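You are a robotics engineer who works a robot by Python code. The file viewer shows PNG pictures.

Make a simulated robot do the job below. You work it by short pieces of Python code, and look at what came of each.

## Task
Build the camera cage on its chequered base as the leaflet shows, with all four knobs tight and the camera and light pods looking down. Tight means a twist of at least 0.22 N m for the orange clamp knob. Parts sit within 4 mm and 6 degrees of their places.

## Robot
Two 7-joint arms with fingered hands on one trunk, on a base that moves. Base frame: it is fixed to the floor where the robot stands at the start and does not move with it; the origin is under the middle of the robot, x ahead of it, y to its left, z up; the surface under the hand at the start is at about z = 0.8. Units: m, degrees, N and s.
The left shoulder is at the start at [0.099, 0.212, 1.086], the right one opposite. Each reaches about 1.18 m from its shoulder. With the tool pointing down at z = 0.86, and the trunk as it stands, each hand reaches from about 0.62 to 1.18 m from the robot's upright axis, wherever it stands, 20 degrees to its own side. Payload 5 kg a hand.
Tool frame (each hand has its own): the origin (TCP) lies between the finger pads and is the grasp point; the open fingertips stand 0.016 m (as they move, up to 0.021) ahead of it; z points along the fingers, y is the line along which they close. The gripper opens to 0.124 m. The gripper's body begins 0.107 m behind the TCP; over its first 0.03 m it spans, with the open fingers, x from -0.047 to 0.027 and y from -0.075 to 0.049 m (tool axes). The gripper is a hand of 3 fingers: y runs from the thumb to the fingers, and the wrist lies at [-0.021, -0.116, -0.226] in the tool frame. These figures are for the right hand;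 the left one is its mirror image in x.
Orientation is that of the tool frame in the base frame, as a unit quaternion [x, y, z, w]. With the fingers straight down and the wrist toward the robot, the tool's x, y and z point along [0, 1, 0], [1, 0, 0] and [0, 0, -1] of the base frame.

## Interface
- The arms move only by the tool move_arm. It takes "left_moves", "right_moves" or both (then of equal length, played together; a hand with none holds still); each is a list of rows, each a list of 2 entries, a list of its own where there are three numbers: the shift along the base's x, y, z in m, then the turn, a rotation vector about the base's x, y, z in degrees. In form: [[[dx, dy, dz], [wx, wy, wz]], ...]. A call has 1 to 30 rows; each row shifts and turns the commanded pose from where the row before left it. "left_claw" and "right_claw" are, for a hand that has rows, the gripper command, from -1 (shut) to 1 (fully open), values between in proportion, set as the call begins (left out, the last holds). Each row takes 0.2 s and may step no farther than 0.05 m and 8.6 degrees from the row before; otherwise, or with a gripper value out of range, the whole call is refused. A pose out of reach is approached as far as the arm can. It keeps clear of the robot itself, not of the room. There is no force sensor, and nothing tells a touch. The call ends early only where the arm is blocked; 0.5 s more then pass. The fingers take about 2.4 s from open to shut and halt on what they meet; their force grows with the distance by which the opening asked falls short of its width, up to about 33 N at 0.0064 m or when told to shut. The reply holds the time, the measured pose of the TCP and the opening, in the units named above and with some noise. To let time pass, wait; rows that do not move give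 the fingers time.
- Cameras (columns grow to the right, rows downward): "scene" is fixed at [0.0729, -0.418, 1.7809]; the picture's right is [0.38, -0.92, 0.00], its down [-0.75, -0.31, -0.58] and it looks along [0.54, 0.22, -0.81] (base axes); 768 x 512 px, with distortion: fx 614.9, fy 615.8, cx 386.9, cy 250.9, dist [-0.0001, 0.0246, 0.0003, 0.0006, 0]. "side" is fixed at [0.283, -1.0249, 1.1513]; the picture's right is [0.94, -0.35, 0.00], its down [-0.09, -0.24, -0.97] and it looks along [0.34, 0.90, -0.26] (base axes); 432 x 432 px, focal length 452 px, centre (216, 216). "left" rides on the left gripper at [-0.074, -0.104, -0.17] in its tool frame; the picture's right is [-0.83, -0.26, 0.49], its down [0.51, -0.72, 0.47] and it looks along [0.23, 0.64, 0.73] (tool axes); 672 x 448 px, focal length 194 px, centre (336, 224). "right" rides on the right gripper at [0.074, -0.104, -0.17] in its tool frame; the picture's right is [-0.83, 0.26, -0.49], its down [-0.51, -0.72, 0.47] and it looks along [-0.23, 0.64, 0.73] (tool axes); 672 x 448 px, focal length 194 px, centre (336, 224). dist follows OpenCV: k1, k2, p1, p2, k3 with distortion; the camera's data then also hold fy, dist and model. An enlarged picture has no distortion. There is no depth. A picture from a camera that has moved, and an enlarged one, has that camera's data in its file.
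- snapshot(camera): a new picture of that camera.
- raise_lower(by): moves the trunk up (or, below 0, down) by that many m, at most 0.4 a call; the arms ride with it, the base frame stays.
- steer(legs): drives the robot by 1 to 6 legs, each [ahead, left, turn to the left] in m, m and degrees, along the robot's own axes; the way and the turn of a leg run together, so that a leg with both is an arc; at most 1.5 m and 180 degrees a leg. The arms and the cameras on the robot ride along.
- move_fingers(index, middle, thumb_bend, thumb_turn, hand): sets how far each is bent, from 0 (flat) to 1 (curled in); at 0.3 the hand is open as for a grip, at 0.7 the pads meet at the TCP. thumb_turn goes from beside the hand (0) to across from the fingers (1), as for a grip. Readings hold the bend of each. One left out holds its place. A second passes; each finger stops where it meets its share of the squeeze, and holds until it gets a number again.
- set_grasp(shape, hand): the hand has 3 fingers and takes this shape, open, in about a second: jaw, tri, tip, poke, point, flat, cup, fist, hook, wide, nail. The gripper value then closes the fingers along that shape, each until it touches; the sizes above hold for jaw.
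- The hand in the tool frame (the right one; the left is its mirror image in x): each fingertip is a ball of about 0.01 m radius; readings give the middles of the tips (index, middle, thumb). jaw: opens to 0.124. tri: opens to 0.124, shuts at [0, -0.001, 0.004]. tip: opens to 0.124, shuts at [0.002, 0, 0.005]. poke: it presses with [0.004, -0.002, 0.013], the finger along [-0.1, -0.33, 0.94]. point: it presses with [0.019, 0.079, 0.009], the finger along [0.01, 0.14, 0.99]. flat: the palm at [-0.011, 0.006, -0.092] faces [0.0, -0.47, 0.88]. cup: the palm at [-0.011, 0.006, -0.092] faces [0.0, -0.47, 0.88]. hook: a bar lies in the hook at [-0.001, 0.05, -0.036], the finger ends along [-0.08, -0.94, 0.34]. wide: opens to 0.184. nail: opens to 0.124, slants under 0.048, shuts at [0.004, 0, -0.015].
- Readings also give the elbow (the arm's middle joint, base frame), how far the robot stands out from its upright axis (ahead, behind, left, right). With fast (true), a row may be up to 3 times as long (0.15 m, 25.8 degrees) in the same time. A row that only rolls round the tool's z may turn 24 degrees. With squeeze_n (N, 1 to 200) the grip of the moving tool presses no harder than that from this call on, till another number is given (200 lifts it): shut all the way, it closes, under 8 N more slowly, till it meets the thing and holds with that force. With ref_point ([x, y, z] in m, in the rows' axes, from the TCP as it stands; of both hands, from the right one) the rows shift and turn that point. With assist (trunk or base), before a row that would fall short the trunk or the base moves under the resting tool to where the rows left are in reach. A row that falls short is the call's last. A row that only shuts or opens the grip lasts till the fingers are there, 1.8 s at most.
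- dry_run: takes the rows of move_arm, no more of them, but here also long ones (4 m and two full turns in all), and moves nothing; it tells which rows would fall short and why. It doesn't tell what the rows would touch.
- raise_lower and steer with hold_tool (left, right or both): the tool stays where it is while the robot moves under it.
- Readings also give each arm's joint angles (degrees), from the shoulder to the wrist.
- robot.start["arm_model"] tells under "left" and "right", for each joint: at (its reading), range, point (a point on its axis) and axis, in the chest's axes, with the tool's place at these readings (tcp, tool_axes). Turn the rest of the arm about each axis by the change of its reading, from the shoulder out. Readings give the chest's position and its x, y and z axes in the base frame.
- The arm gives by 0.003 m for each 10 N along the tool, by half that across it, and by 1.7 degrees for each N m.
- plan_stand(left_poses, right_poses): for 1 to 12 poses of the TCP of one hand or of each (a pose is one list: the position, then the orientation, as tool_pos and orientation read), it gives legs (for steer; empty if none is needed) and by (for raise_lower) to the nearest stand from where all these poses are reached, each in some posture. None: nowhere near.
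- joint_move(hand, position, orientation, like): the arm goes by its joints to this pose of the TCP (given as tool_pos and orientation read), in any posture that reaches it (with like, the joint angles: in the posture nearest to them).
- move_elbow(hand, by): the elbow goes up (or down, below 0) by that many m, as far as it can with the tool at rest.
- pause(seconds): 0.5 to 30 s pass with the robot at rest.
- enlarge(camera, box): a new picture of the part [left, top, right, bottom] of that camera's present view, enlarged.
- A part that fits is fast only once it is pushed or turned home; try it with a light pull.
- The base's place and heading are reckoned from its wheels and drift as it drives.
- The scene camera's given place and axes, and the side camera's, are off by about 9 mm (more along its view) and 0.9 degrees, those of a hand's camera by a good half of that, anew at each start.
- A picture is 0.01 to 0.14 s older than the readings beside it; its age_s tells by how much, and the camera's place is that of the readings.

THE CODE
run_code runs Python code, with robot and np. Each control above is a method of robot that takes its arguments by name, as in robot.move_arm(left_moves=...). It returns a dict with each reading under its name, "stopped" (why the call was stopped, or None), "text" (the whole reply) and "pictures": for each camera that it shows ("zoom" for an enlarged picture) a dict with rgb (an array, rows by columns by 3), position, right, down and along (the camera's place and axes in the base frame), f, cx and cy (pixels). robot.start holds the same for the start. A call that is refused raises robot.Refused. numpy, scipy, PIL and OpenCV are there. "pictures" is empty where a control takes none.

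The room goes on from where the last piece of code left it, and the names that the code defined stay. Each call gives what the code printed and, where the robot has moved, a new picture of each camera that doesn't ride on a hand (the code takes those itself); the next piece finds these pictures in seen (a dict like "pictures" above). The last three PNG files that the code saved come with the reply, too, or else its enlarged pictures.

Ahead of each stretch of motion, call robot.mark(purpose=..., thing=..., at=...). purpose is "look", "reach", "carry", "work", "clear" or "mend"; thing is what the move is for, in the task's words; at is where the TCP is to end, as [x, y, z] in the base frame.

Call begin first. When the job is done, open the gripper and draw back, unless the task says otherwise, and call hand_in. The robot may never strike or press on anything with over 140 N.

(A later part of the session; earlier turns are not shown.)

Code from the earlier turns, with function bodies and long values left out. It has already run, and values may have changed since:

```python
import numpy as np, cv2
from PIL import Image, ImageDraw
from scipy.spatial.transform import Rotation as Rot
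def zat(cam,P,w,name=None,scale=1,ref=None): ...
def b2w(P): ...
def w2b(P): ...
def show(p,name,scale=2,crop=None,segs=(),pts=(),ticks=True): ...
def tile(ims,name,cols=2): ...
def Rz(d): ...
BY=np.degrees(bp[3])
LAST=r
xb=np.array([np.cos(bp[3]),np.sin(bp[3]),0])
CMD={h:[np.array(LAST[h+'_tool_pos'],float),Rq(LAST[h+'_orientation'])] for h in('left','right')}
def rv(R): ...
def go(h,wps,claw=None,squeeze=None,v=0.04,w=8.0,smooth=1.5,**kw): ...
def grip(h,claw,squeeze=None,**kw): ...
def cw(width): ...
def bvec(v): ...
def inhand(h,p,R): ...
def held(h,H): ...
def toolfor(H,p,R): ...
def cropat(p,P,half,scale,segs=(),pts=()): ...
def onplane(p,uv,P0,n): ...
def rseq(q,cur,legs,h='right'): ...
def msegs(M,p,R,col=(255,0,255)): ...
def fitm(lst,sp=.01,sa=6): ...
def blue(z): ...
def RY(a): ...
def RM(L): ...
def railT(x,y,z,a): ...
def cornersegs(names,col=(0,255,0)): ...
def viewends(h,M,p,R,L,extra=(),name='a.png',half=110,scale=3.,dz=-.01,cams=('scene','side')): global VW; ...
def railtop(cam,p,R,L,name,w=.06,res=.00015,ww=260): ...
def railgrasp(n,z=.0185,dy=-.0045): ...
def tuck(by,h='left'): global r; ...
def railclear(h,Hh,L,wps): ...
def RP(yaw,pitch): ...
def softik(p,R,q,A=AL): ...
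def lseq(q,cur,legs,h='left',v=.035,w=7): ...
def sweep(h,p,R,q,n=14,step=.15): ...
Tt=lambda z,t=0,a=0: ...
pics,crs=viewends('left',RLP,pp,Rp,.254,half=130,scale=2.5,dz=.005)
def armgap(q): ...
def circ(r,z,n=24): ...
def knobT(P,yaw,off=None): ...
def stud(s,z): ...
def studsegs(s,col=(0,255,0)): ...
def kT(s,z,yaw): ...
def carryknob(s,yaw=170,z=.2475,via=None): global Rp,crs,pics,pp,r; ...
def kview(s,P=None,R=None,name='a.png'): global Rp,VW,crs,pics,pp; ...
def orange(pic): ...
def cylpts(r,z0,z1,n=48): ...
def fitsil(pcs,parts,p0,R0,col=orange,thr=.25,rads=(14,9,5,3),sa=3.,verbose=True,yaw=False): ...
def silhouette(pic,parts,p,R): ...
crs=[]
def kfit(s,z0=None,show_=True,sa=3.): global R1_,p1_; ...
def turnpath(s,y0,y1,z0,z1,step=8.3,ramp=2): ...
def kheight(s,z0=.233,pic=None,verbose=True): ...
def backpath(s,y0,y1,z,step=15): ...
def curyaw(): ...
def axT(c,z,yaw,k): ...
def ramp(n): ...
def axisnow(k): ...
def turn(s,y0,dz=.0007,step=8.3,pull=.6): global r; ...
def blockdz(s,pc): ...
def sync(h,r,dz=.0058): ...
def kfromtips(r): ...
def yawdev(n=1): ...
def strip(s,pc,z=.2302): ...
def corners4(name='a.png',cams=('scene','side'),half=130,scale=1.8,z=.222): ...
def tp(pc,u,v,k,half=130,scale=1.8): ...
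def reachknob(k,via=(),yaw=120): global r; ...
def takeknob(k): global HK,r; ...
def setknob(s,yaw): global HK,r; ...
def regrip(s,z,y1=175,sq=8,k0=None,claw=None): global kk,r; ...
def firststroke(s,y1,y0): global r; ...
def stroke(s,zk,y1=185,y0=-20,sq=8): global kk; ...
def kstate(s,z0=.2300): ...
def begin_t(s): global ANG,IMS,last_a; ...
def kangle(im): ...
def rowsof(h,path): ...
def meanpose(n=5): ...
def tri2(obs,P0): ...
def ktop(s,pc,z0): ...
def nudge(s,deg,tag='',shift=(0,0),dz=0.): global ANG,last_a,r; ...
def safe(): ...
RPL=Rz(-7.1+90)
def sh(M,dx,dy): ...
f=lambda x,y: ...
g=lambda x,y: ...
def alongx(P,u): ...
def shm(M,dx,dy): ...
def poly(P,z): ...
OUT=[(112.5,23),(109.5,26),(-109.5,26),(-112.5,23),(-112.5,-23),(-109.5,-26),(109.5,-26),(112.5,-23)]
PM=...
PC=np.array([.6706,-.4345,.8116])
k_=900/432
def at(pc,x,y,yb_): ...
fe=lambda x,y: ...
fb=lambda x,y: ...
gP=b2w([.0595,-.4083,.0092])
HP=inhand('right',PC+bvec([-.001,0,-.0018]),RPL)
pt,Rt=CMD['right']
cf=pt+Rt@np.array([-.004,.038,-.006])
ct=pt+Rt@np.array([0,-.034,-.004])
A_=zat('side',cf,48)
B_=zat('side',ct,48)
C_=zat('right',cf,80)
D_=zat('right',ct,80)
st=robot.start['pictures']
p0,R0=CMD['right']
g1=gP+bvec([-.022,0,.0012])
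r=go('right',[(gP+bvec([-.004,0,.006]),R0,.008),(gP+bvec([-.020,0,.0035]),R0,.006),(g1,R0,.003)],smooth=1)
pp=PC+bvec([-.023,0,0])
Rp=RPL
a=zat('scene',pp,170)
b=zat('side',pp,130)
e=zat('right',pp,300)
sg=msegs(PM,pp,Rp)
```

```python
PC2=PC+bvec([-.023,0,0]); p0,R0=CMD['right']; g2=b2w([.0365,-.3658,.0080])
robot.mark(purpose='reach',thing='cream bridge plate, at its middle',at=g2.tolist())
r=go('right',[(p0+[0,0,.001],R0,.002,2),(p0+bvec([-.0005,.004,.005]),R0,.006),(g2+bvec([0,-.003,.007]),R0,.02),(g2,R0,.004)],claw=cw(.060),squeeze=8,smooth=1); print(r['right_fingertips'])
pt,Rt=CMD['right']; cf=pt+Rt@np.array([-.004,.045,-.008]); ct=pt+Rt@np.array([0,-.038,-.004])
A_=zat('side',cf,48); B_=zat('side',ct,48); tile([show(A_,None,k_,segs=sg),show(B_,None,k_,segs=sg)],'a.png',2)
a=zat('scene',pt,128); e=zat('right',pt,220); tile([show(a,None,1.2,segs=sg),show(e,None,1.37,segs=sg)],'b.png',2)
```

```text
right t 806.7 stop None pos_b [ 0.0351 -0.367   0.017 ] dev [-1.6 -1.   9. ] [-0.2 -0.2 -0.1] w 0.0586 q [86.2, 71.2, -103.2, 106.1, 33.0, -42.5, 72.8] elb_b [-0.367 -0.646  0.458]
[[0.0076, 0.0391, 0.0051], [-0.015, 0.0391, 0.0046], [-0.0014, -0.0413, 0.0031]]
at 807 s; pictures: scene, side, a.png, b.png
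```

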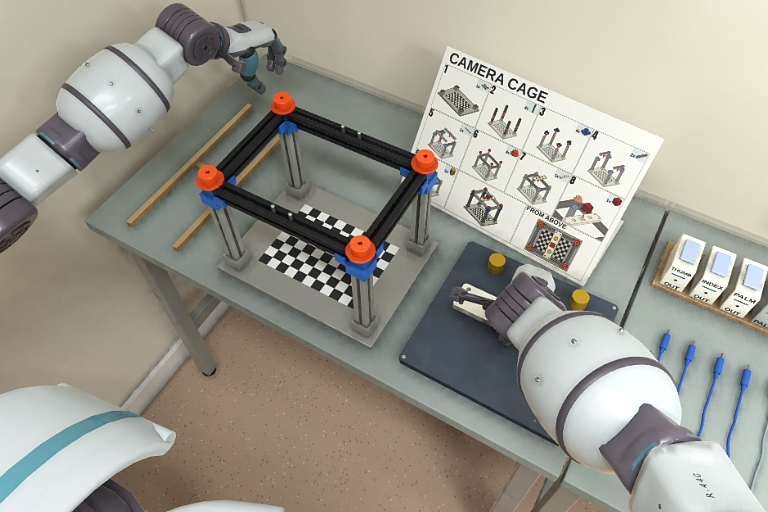

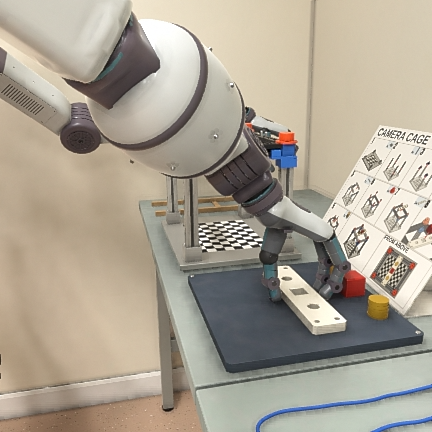

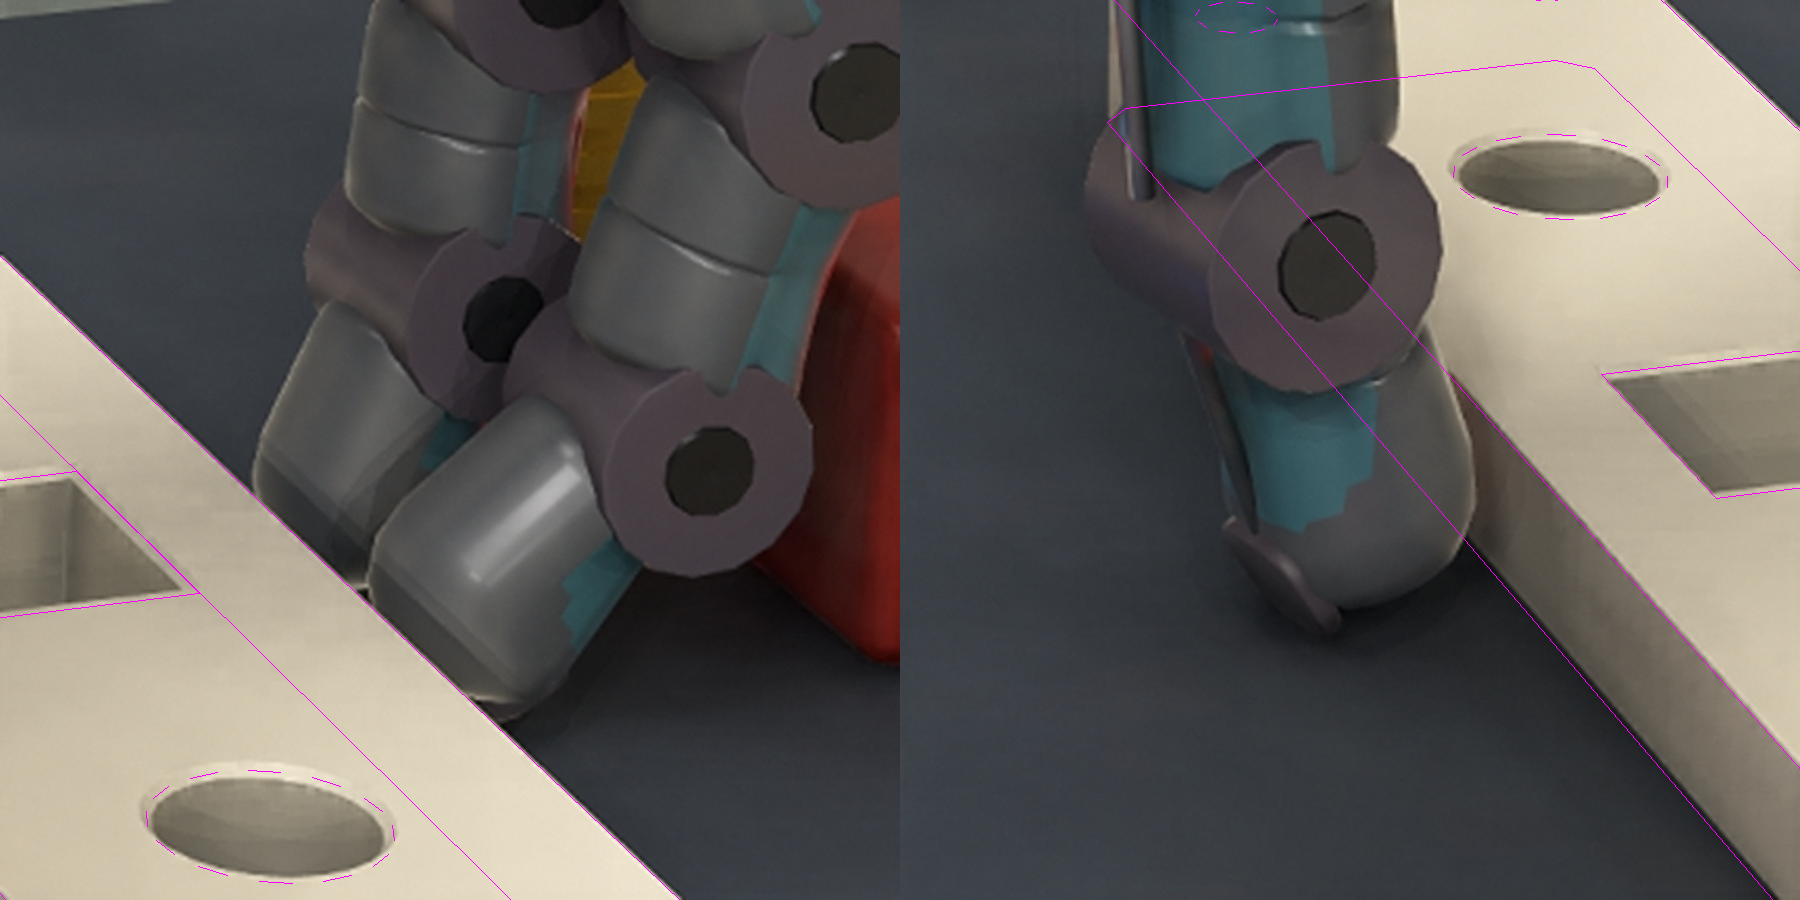

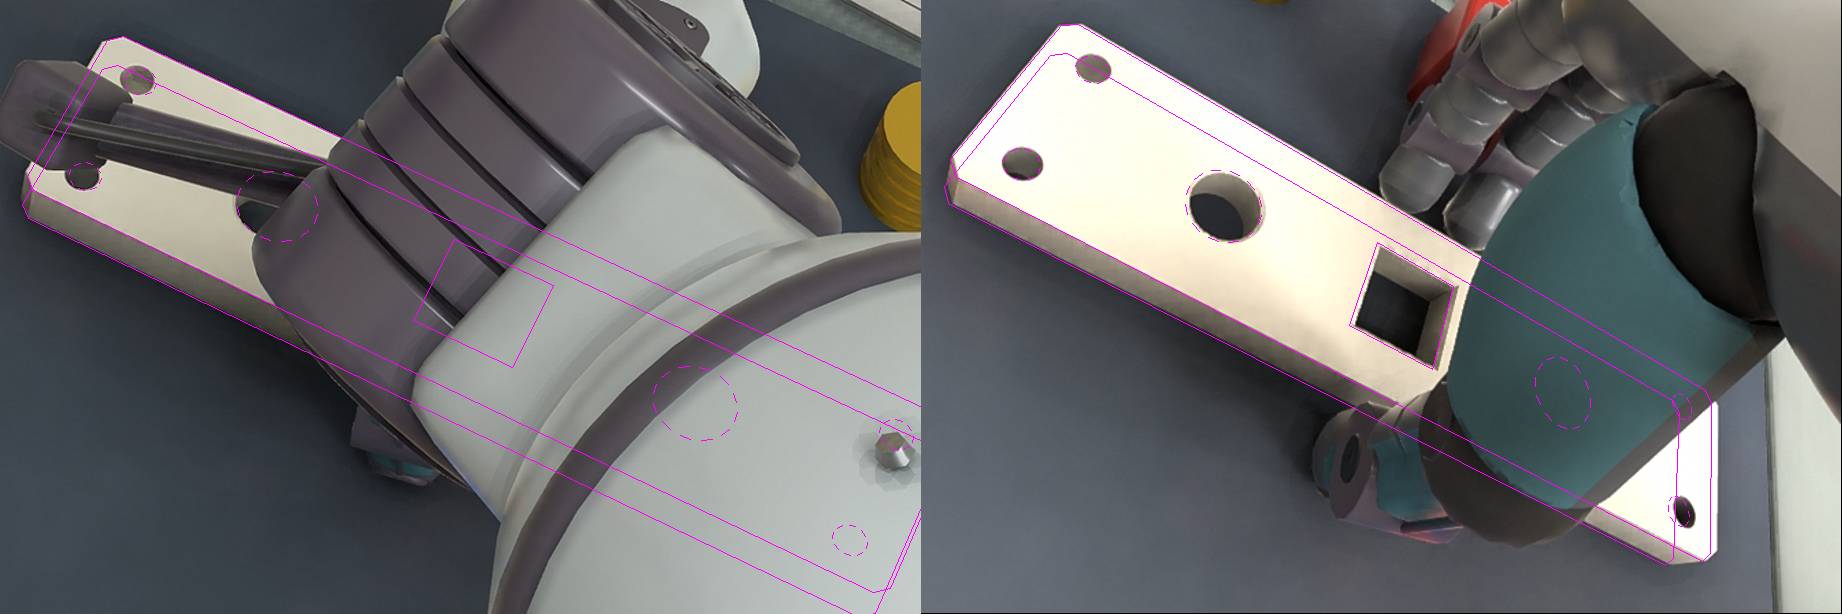

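```python
r=grip('right',cw(.038),squeeze=11); print(r['right_fingertips'])
assert r['right_tool_pos'][2]-CMD['right'][0][2]<.0108
p0,R0=CMD['right']; HP=inhand('right',PC2+[0,0,-.003],RPL)
robot.mark(purpose='carry',thing='cream bridge plate onto the rail pins',at=b2w([0,0,.24]).tolist())
r=go('right',[(p0+[0,0,.010],R0,.004),(p0+[0,0,.028],R0,.008)],smooth=1); print(r['right_fingertips'])
pp,Rp=held('right',HP); a=zat('scene',pp,170); b=zat('side',pp,130); e=zat('right',pp,260)
sg=msegs(PM,pp,Rp); show(b,'a.png',2.6,segs=sg); tile([show(a,None,1.2,segs=sg),show(e,None,1.37,segs=sg)],'b.png',2)
```

```text
right t 807.4 stop None pos_b [ 0.0357 -0.3653  0.0166] dev [-0.8  0.6  8.6] [-0.  -0.2 -0.1] w 0.0489 q [86.3, 71.2, -103.2, 106.1, 33.1, -42.5, 72.8] elb_b [-0.368 -0.644  0.455]
[[0.0086, 0.0318, 0.0048], [-0.015, 0.032, 0.0045], [-0.0006, -0.0364, 0.0028]]
right t 809.0 stop None pos_b [ 0.0349 -0.368   0.0421] dev [-1.9 -2.   6.1] [-0.1 -0.1 -0.1] w 0.0424 q [88.6, 72.6, -103.6, 107.9, 35.6, -43.9, 70.8] elb_b [-0.379 -0.653  0.473]
[[0.008, 0.0291, 0.0045], [-0.0149, 0.0296, 0.0044], [0.0002, -0.0321, 0.0024]]
at 809 s; pictures: scene, side, a.png, b.png
```

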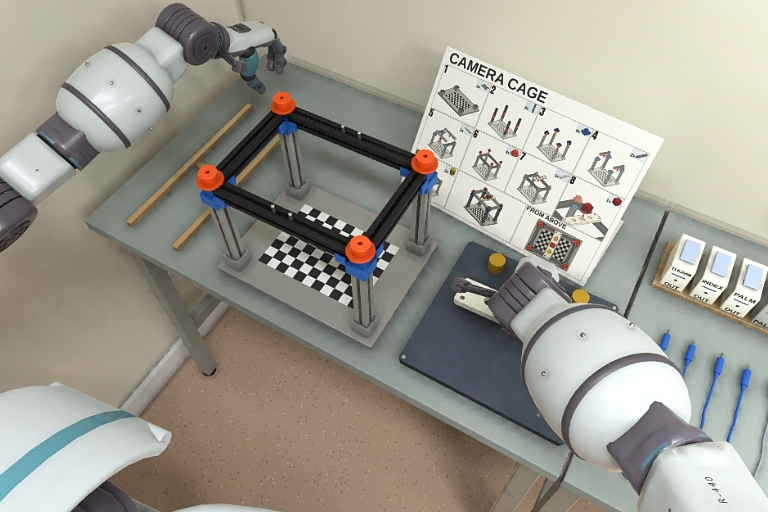

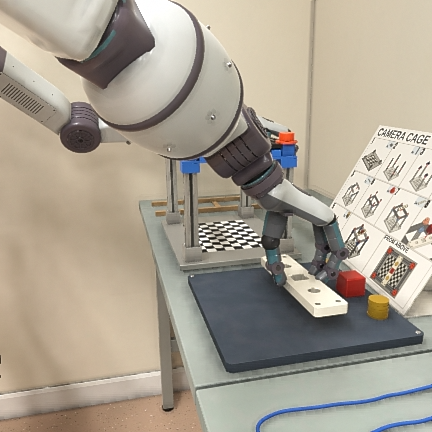

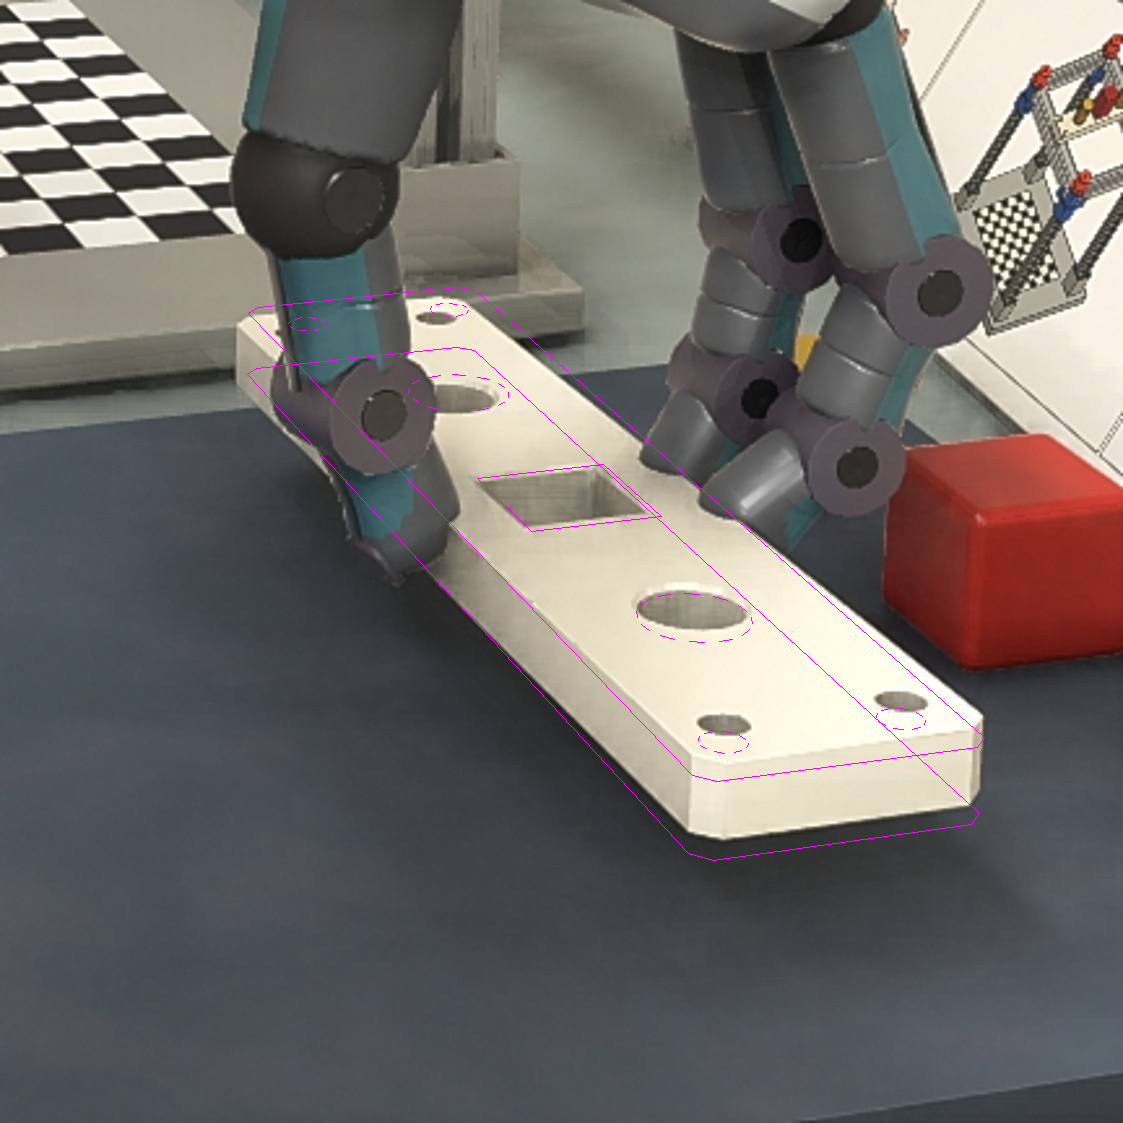

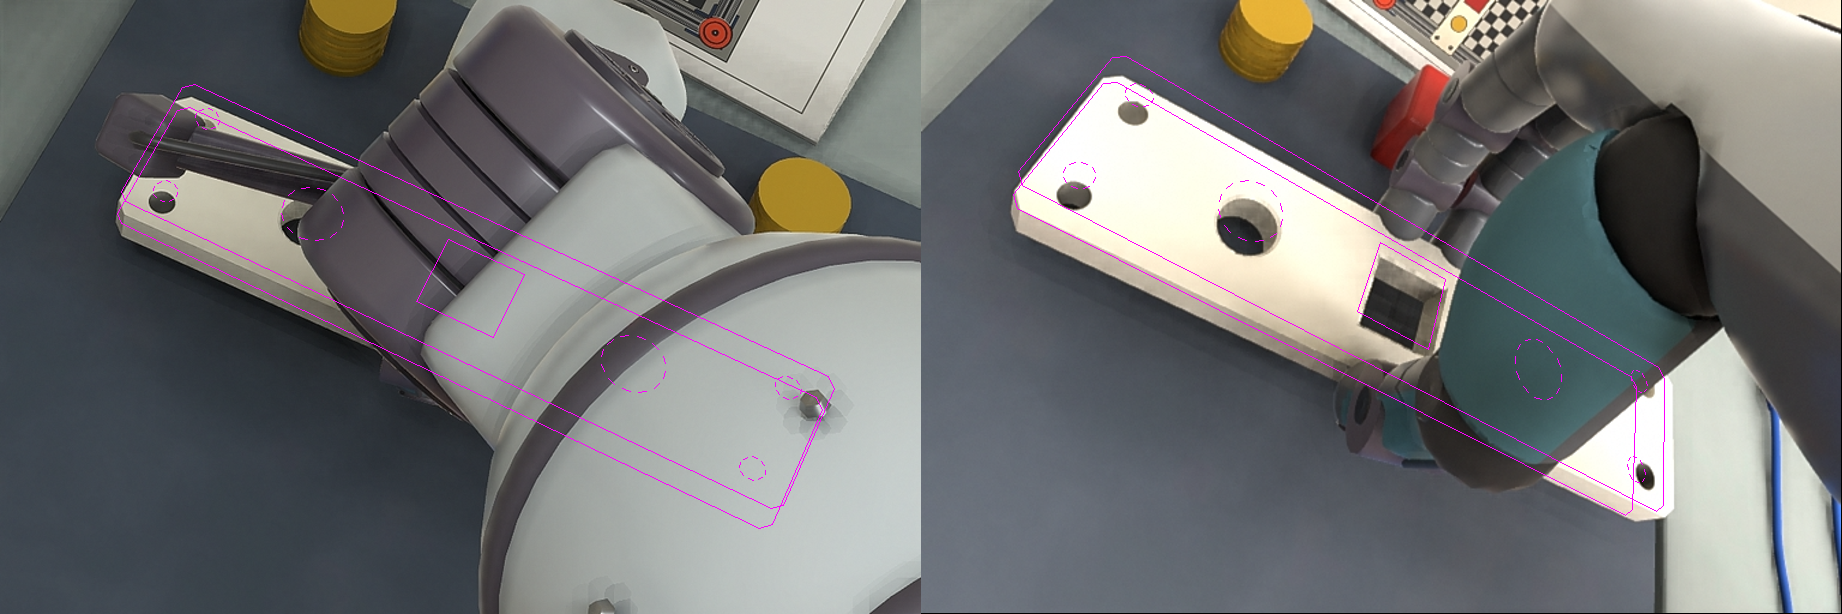

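```python
e0=zat('right',pp,260); x=robot.pause(seconds=2); print(x['right_fingertips'],x['right_grip_width'])
e1=zat('right',pp,260); tile([show(e0,None,1.37,segs=sg),show(e1,None,1.37,segs=sg)],'b.png',2)
def pinsegs(PIN): return sum([msegs(circ(3,0,6)+circ(3,-11,6),b2w([*PIN[k],.2415]),np.eye(3),(0,255,0)) for k in PIN],[])
PIN={(i,j):np.array([i*.1,j*.016]) for i in(-1,1) for j in(-1,1)}
PP=[];CR=[];ims=[]
for i in(-1,1):
    c=b2w([i*.1,0,.236]); pc=zat('scene',c,128); im,cr=cropat(pc,c,110,4,segs=pinsegs(PIN)); PP.append(pc); CR.append(cr); ims.append(im)
tile(ims,'a.png',2)
```

```text
[[0.008, 0.0291, 0.0045], [-0.0149, 0.0296, 0.0044], [0.0006, -0.0316, 0.003]] 0.0424
at 811 s; pictures: scene, side, b.png, a.png
```

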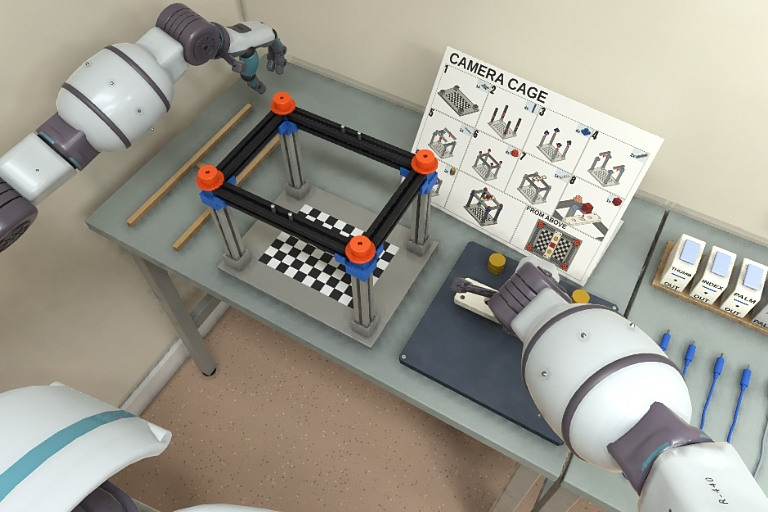

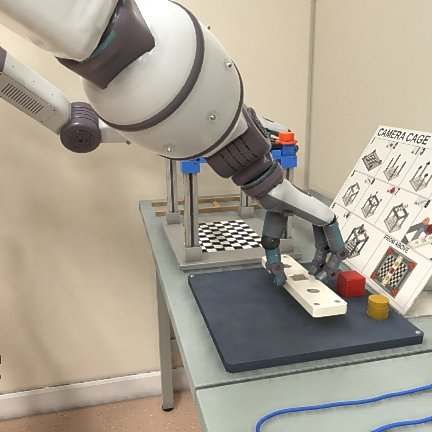

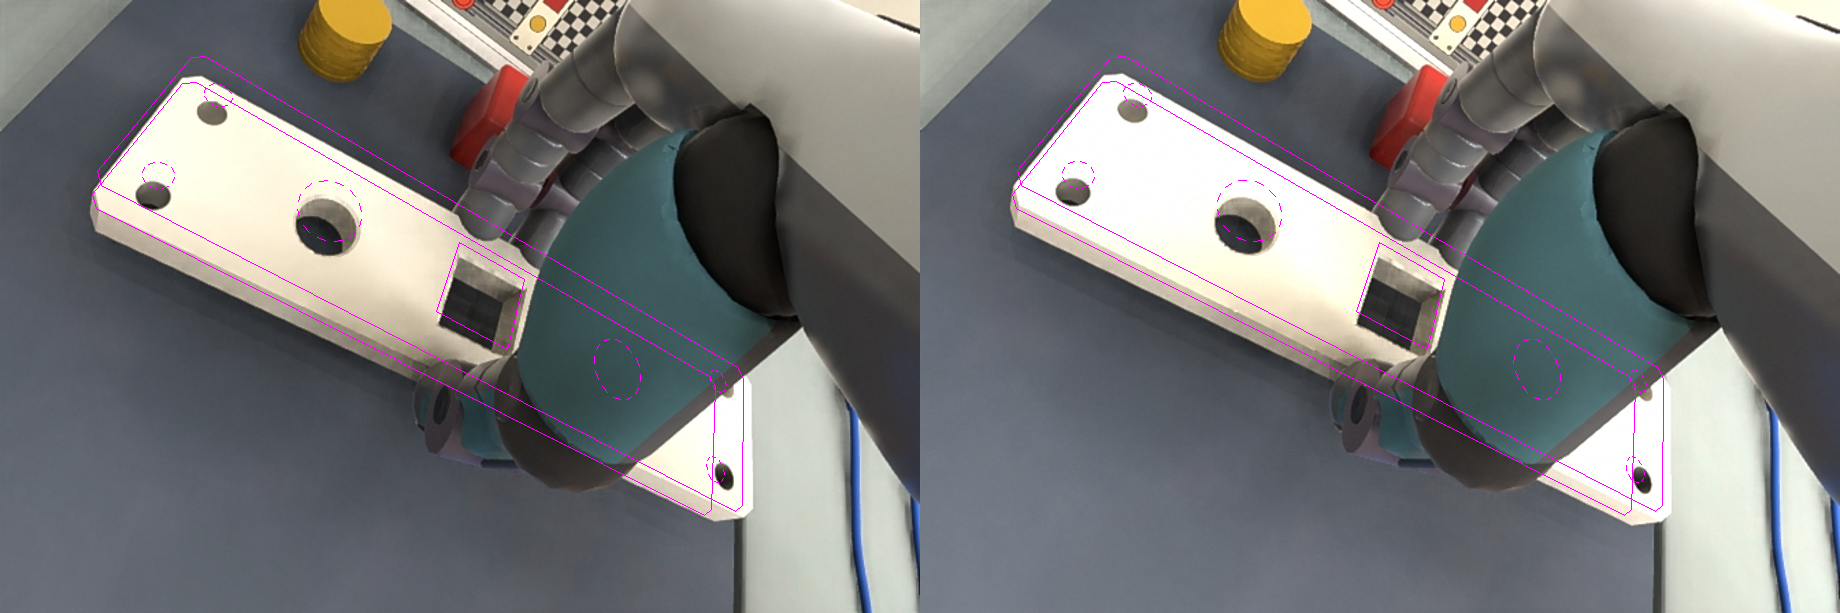

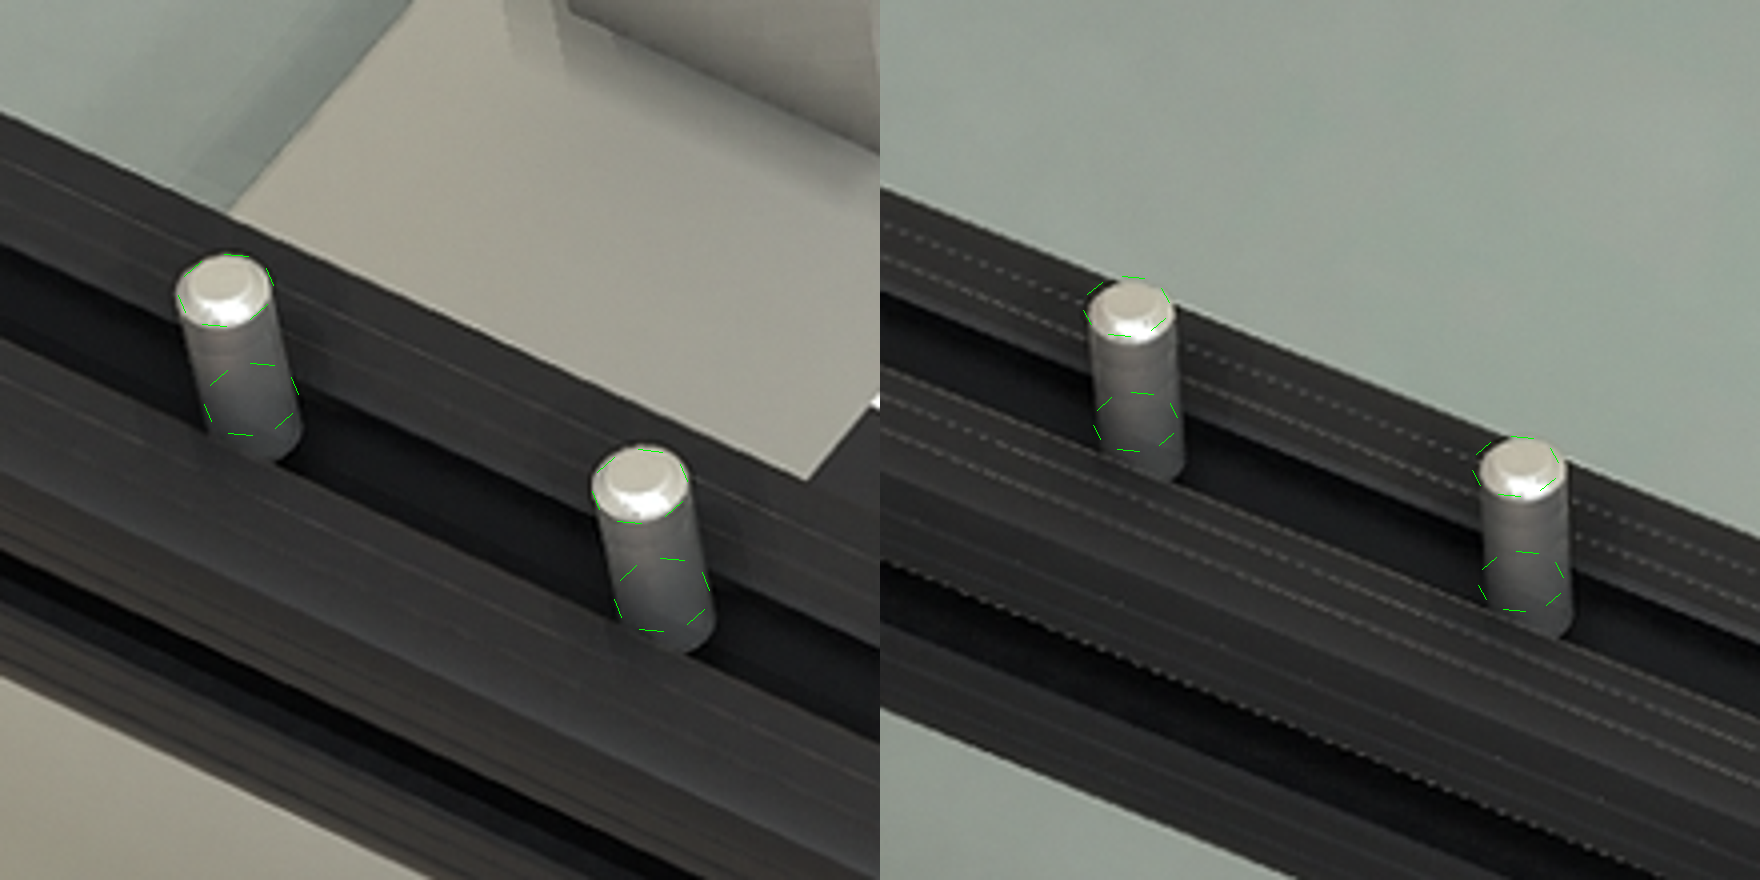

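```python
HP=inhand('right',pp+bvec([-.001,0,0]),Rz(.8)@Rot.from_rotvec(xb*np.radians(-1.3)).as_matrix()@Rp)
def plT(z,dx=0,dy=0,dyaw=0): return toolfor(HP,b2w([dx,dy,z]),Rz(BY+180+dyaw))
pT,RT=plT(.2485); print(np.round(w2b(pT),4),np.round(np.degrees(rv(RT@RY(90).T)),1))
p0,R0=CMD['right']
wps=[(p0+[0,0,.05],R0,.02),(b2w([.03,-.355,.19]),RY(28)),(b2w([.015,-.29,.30]),RY(65)),(pT+bvec([0,-.11,.036]),RT),(pT+bvec([0,-.03,.030]),RT,.025),(pT+[0,0,.014],RT,.015),(pT,RT,.008)]
rseq(np.radians(LAST['right_joint angles']),CMD['right'],[('k',wps)])
r=go('right',wps,v=.032,w=6.5); print(r['right_fingertips'])
def plview(P=None,R=None,name='a.png'):
    global pp,Rp,pics,crs,VW
    pp,Rp=held('right',HP) if P is None else (P,R); ims=[];crs=[];pics=[]
    for cam,w in(('scene',128),('side',72)):
        for i in(-1,1):
            c=b2w([i*.1,0,w2b(pp)[2]+.004]); z=zat(cam,c,w); im,cr=cropat(z,c,170,2.4,segs=msegs(PM,pp,Rp)+pinsegs(PIN)); ims.append(im); crs.append(cr); pics.append(z)
    tile(ims,name,2); VW=dict(half=170,scale=2.4,cols=2)
plview()
```

```text
[-0.0034 -0.0004  0.261 ] [ 0.2  1.3 -0.9]
   k marg 32 err 0.000 [106  46 -97 103 109 -52 -32] elb [ 0.4  -0.53  1.35] los cam 0.050 | palm 0.098
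right t 817.0 stop None pos_b [-0.0046 -0.0026  0.2664] dev [-1.5 -2.   5.4] [-0.1 -0.4 -0.2] w 0.0417 q [106.8, 46.1, -96.2, 103.5, 109.0, -52.3, -31.3] elb_b [-0.203 -0.502  0.533]
[[0.0096, 0.0285, 0.0052], [-0.0153, 0.0292, 0.005], [0.0006, -0.0316, 0.003]]
at 817 s; pictures: scene, side, a.png
```

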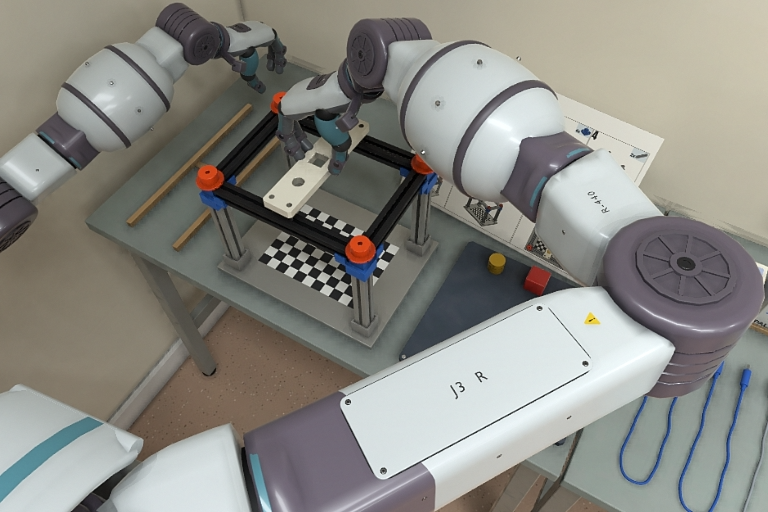

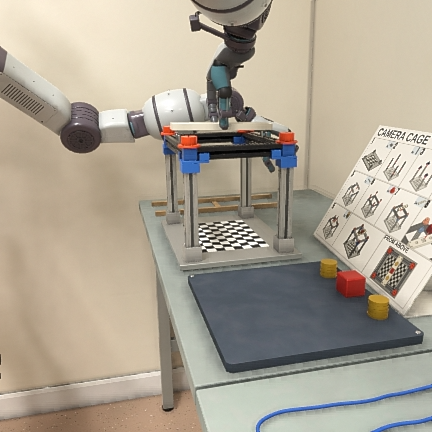

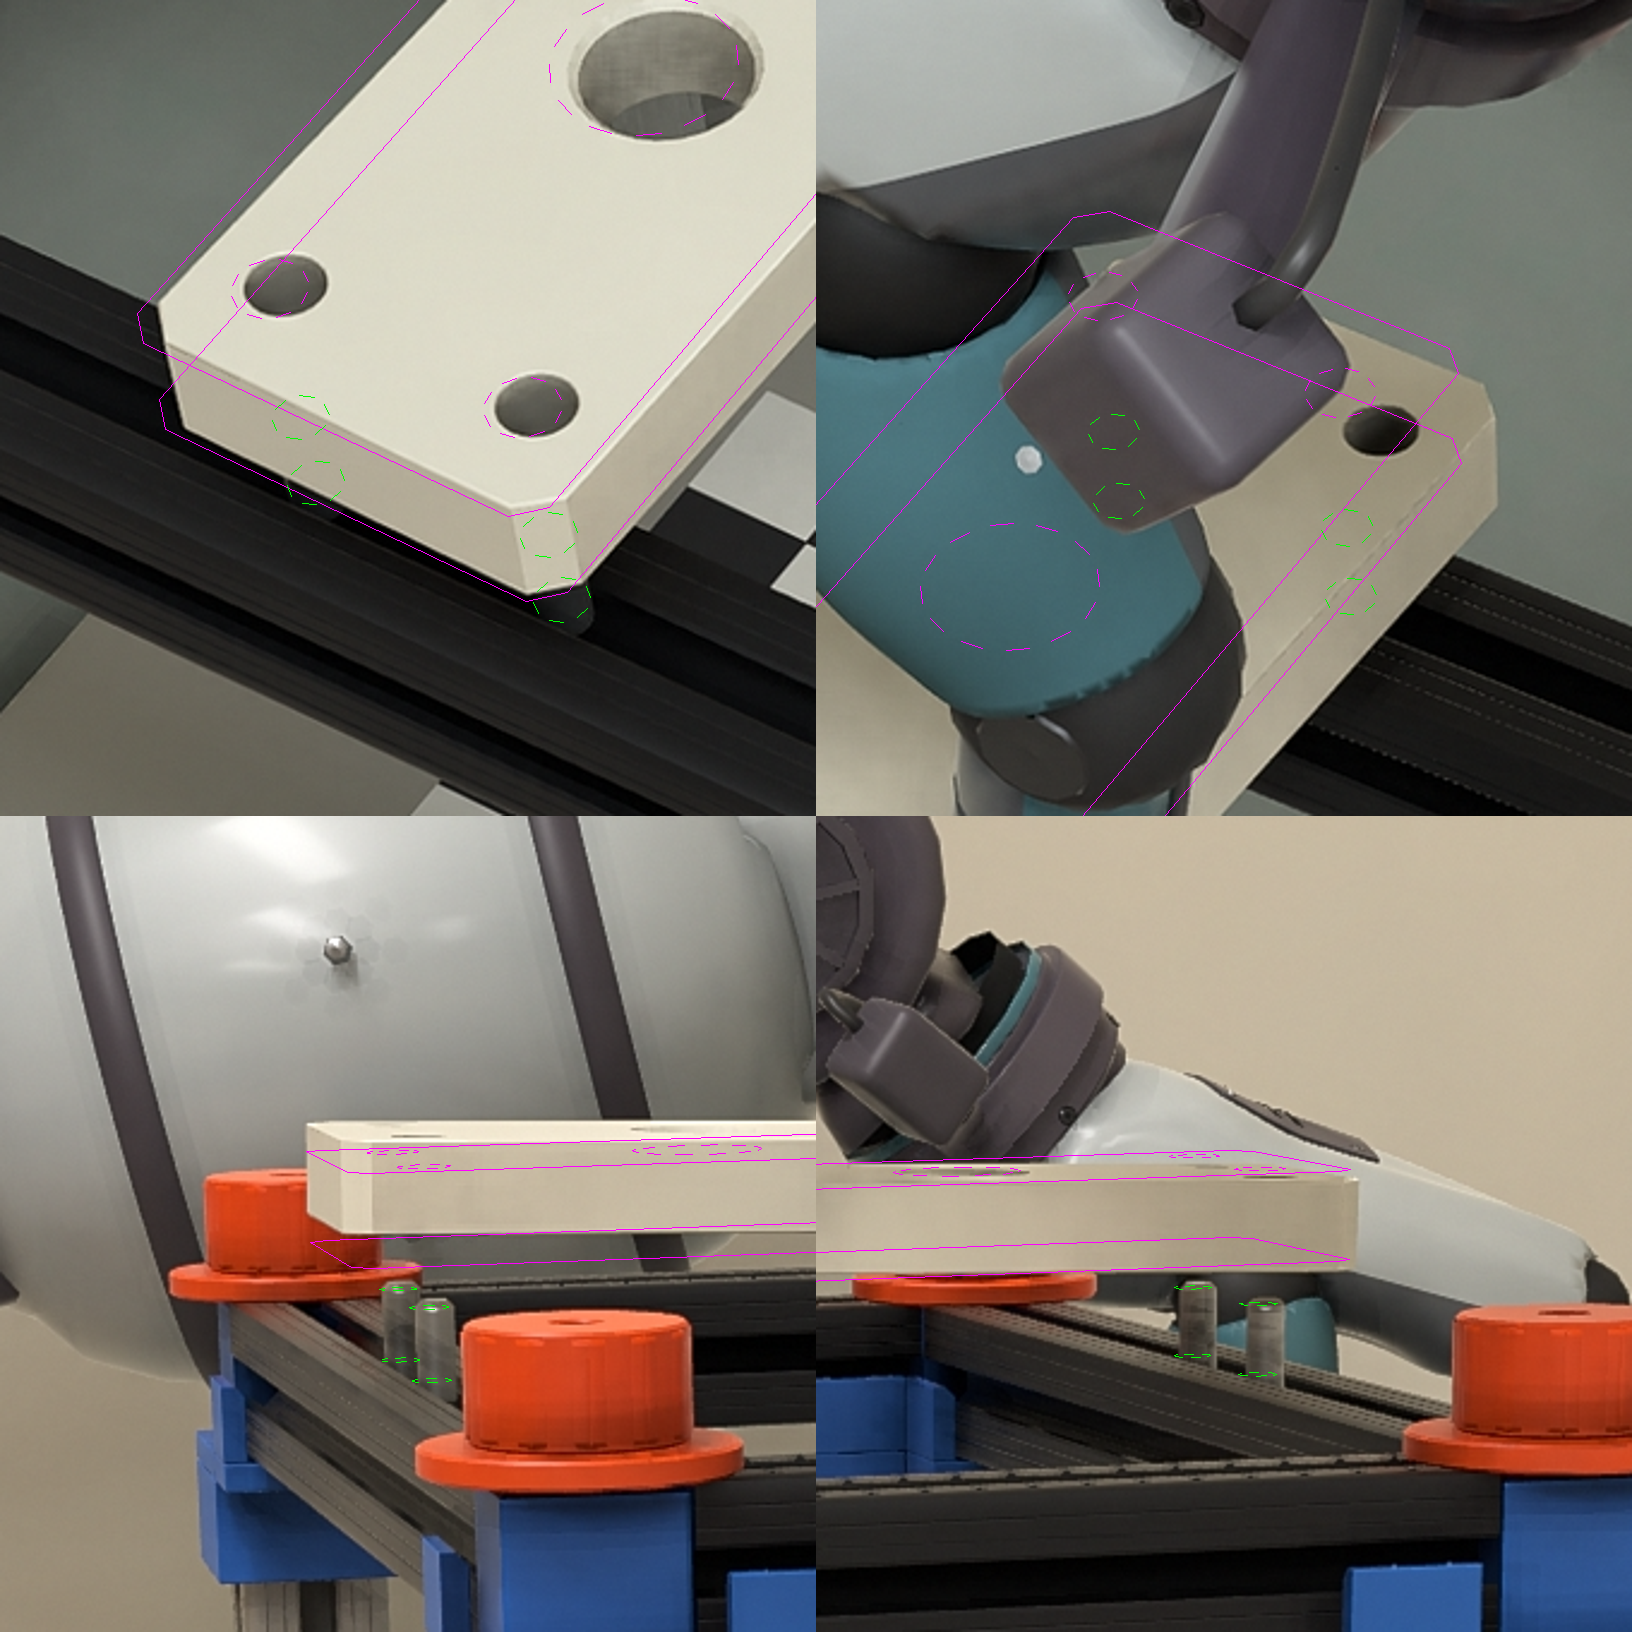

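```python
TH=13.5
PM=poly(OUT,0)+poly(OUT,TH)+sum([shm(circ(4,TH,8),x,y) for x in(-100,100) for y in(-16,16)],[])+shm(circ(10,TH,12),55,0)+shm(circ(10,TH,12),-55,0)+poly([(13,13),(-13,13),(-13,-13),(13,-13)],TH)
p1,R1=fitm([(0,(100,-16,TH),286,286),(0,(100,16,TH),537,405),(0,(55,0,TH),667,72),(0,(112.5,23,TH),511,508),(0,(109.5,26,TH),566,500),(0,(112.5,23,0),526,593),(0,(109.5,26,0),581,584),(0,(109.5,-26,TH),158,304),
 (1,(-100,16,TH),1381,430),(1,(-109.5,26,TH),1495,418),(1,(-112.5,23,TH),1484,384),
 (2,(109.5,26,TH),372,1143),(2,(109.5,26,0),372,1235),(2,(112.5,23,0),347,1234),(2,(112.5,-23,TH),307,1123),(2,(112.5,-23,0),309,1212),
 (3,(-112.5,23,TH),1357,1179),(3,(-109.5,26,0),1350,1272)])
def plerr(p,R):
    print('centre',np.round(w2b(p)*1000,1),'rot_b',np.round(np.degrees(rv(Rz(-BY)@R@Rz(-180))),2))
    for x in(100,-100):
        for y in(-16,16): print('  hole',np.round(w2b(p+R@np.array([x,y,0])/1000)*1000,1))
plerr(p1,R1); plview(p1,R1)
```

```text
shift_b mm [-1.32 -4.78  1.74] rot_b [-0.62  1.67 -0.65] res px [1.9 2.  2.4 5.1 0.5 5.6 0.6 1.6 1.6 4.  1.9 2.9 2.4 1.4 1.5 1.6 1.9 3.9]
at [-0.0013 -0.0048  0.2502]
centre [ -1.3  -4.8 250.2] rot_b [-0.62  1.67 -0.65]
  hole [-101.1   12.4  253. ]
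  hole [-101.5  -19.6  253.3]
  hole [ 98.8  10.1 247.2]
  hole [ 98.5 -21.9 247.5]
at 817 s; pictures: a.png
```

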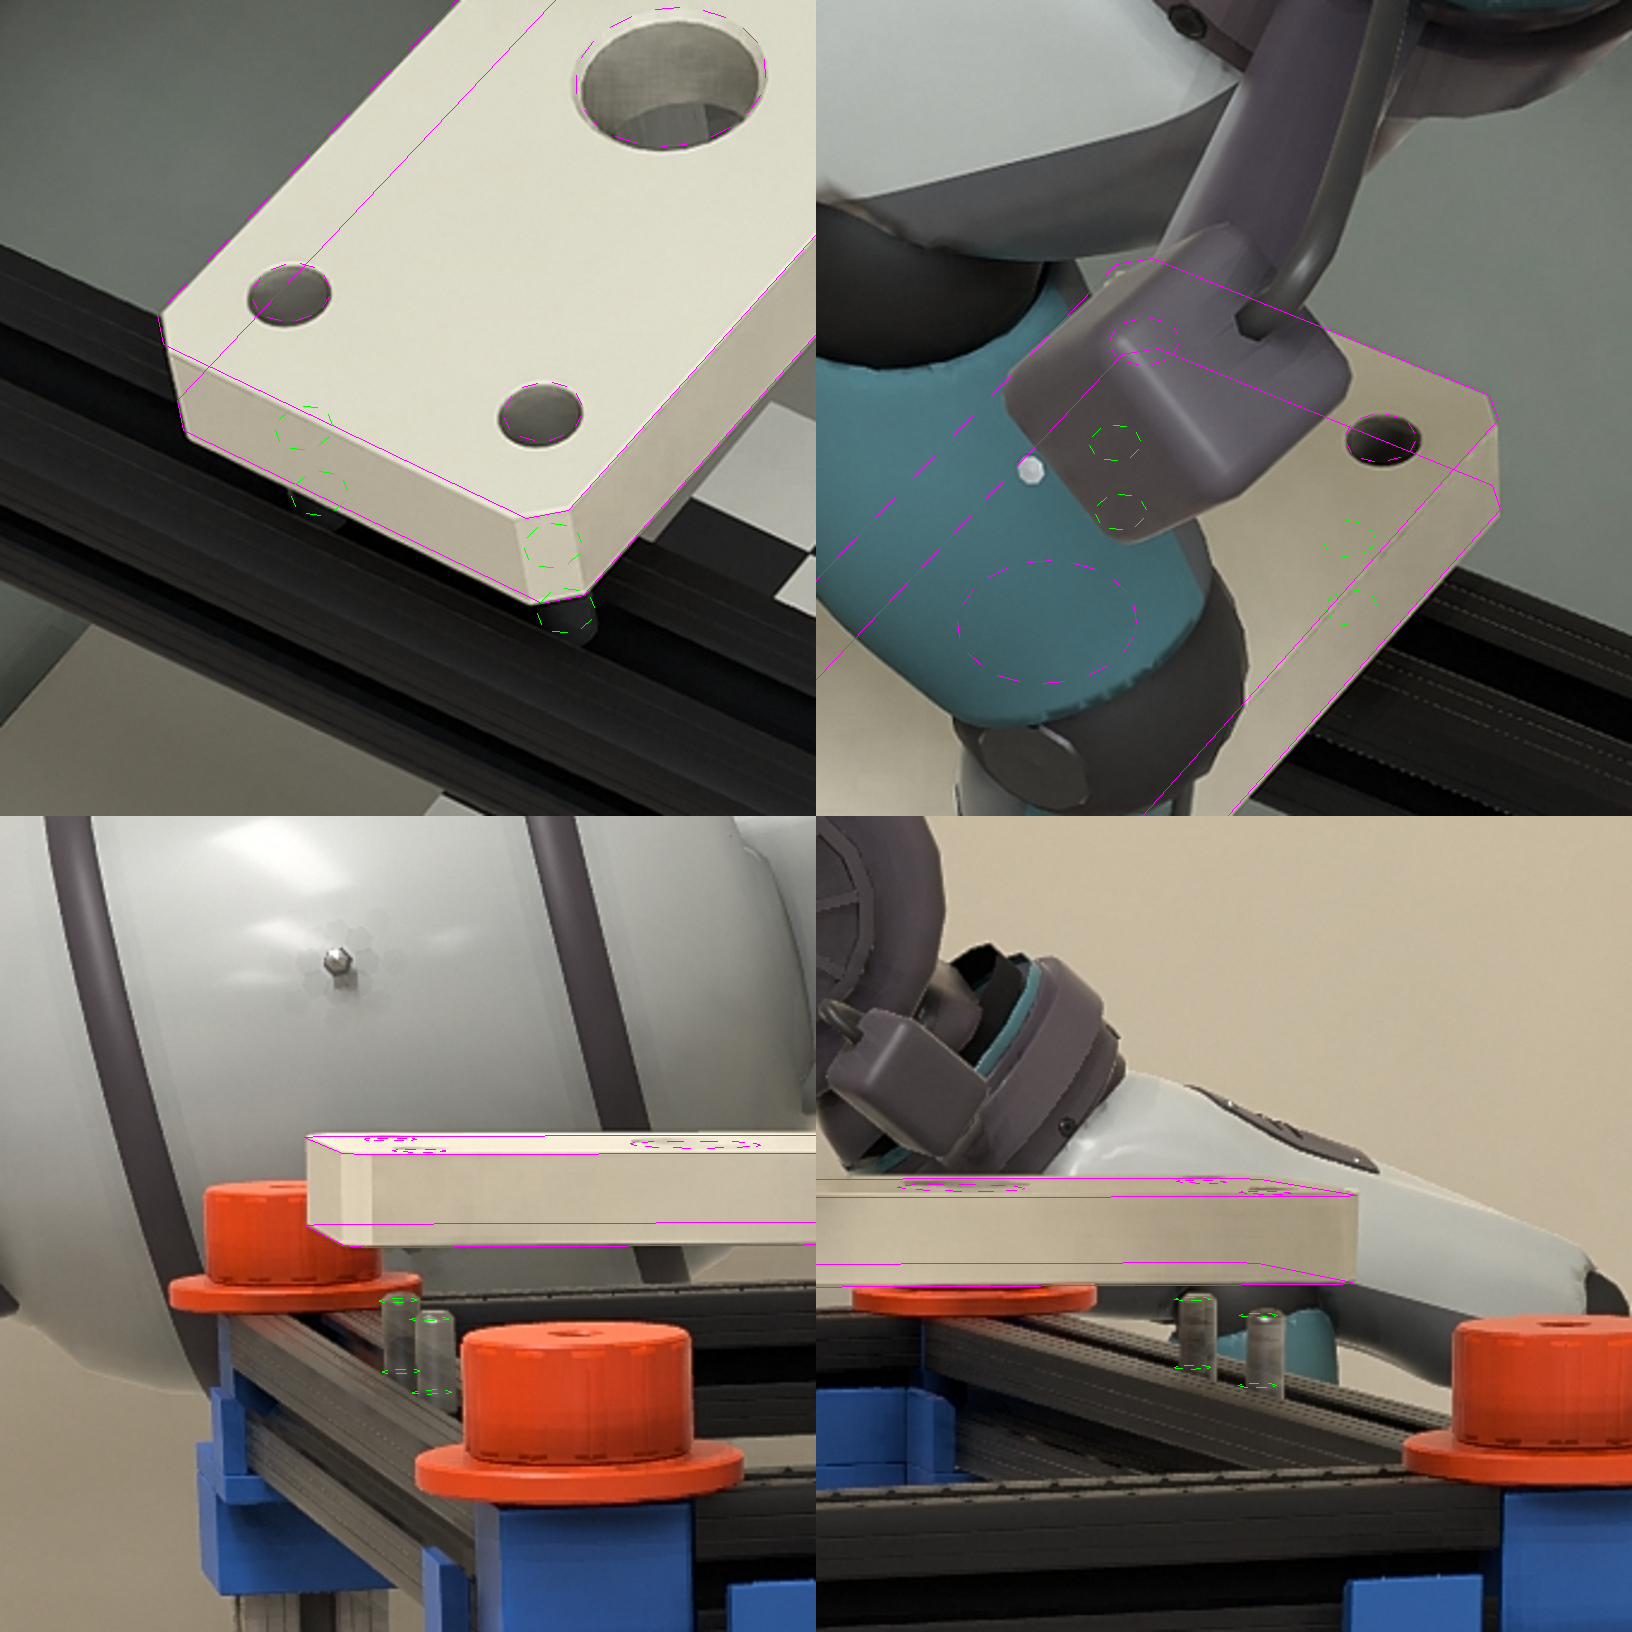

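```python
HP=inhand('right',p1,R1)
r=go('right',[(*plT(.2455,.0003,-.0001),.003)],smooth=1,w=1.); print(r['right_fingertips'])
plview()
```

```text
right t 818.2 stop None pos_b [-0.0045  0.0002  0.2625] dev [-2.8 -3.6  6.2] [ 0.2 -0.3  0.3] w 0.0426 q [106.0, 46.1, -95.9, 104.0, 107.9, -50.8, -32.6] elb_b [-0.201 -0.499  0.529]
[[0.0083, 0.0287, 0.0045], [-0.0165, 0.0304, 0.0044], [-0.0005, -0.031, 0.0029]]
at 818 s; pictures: scene, side, a.png
```

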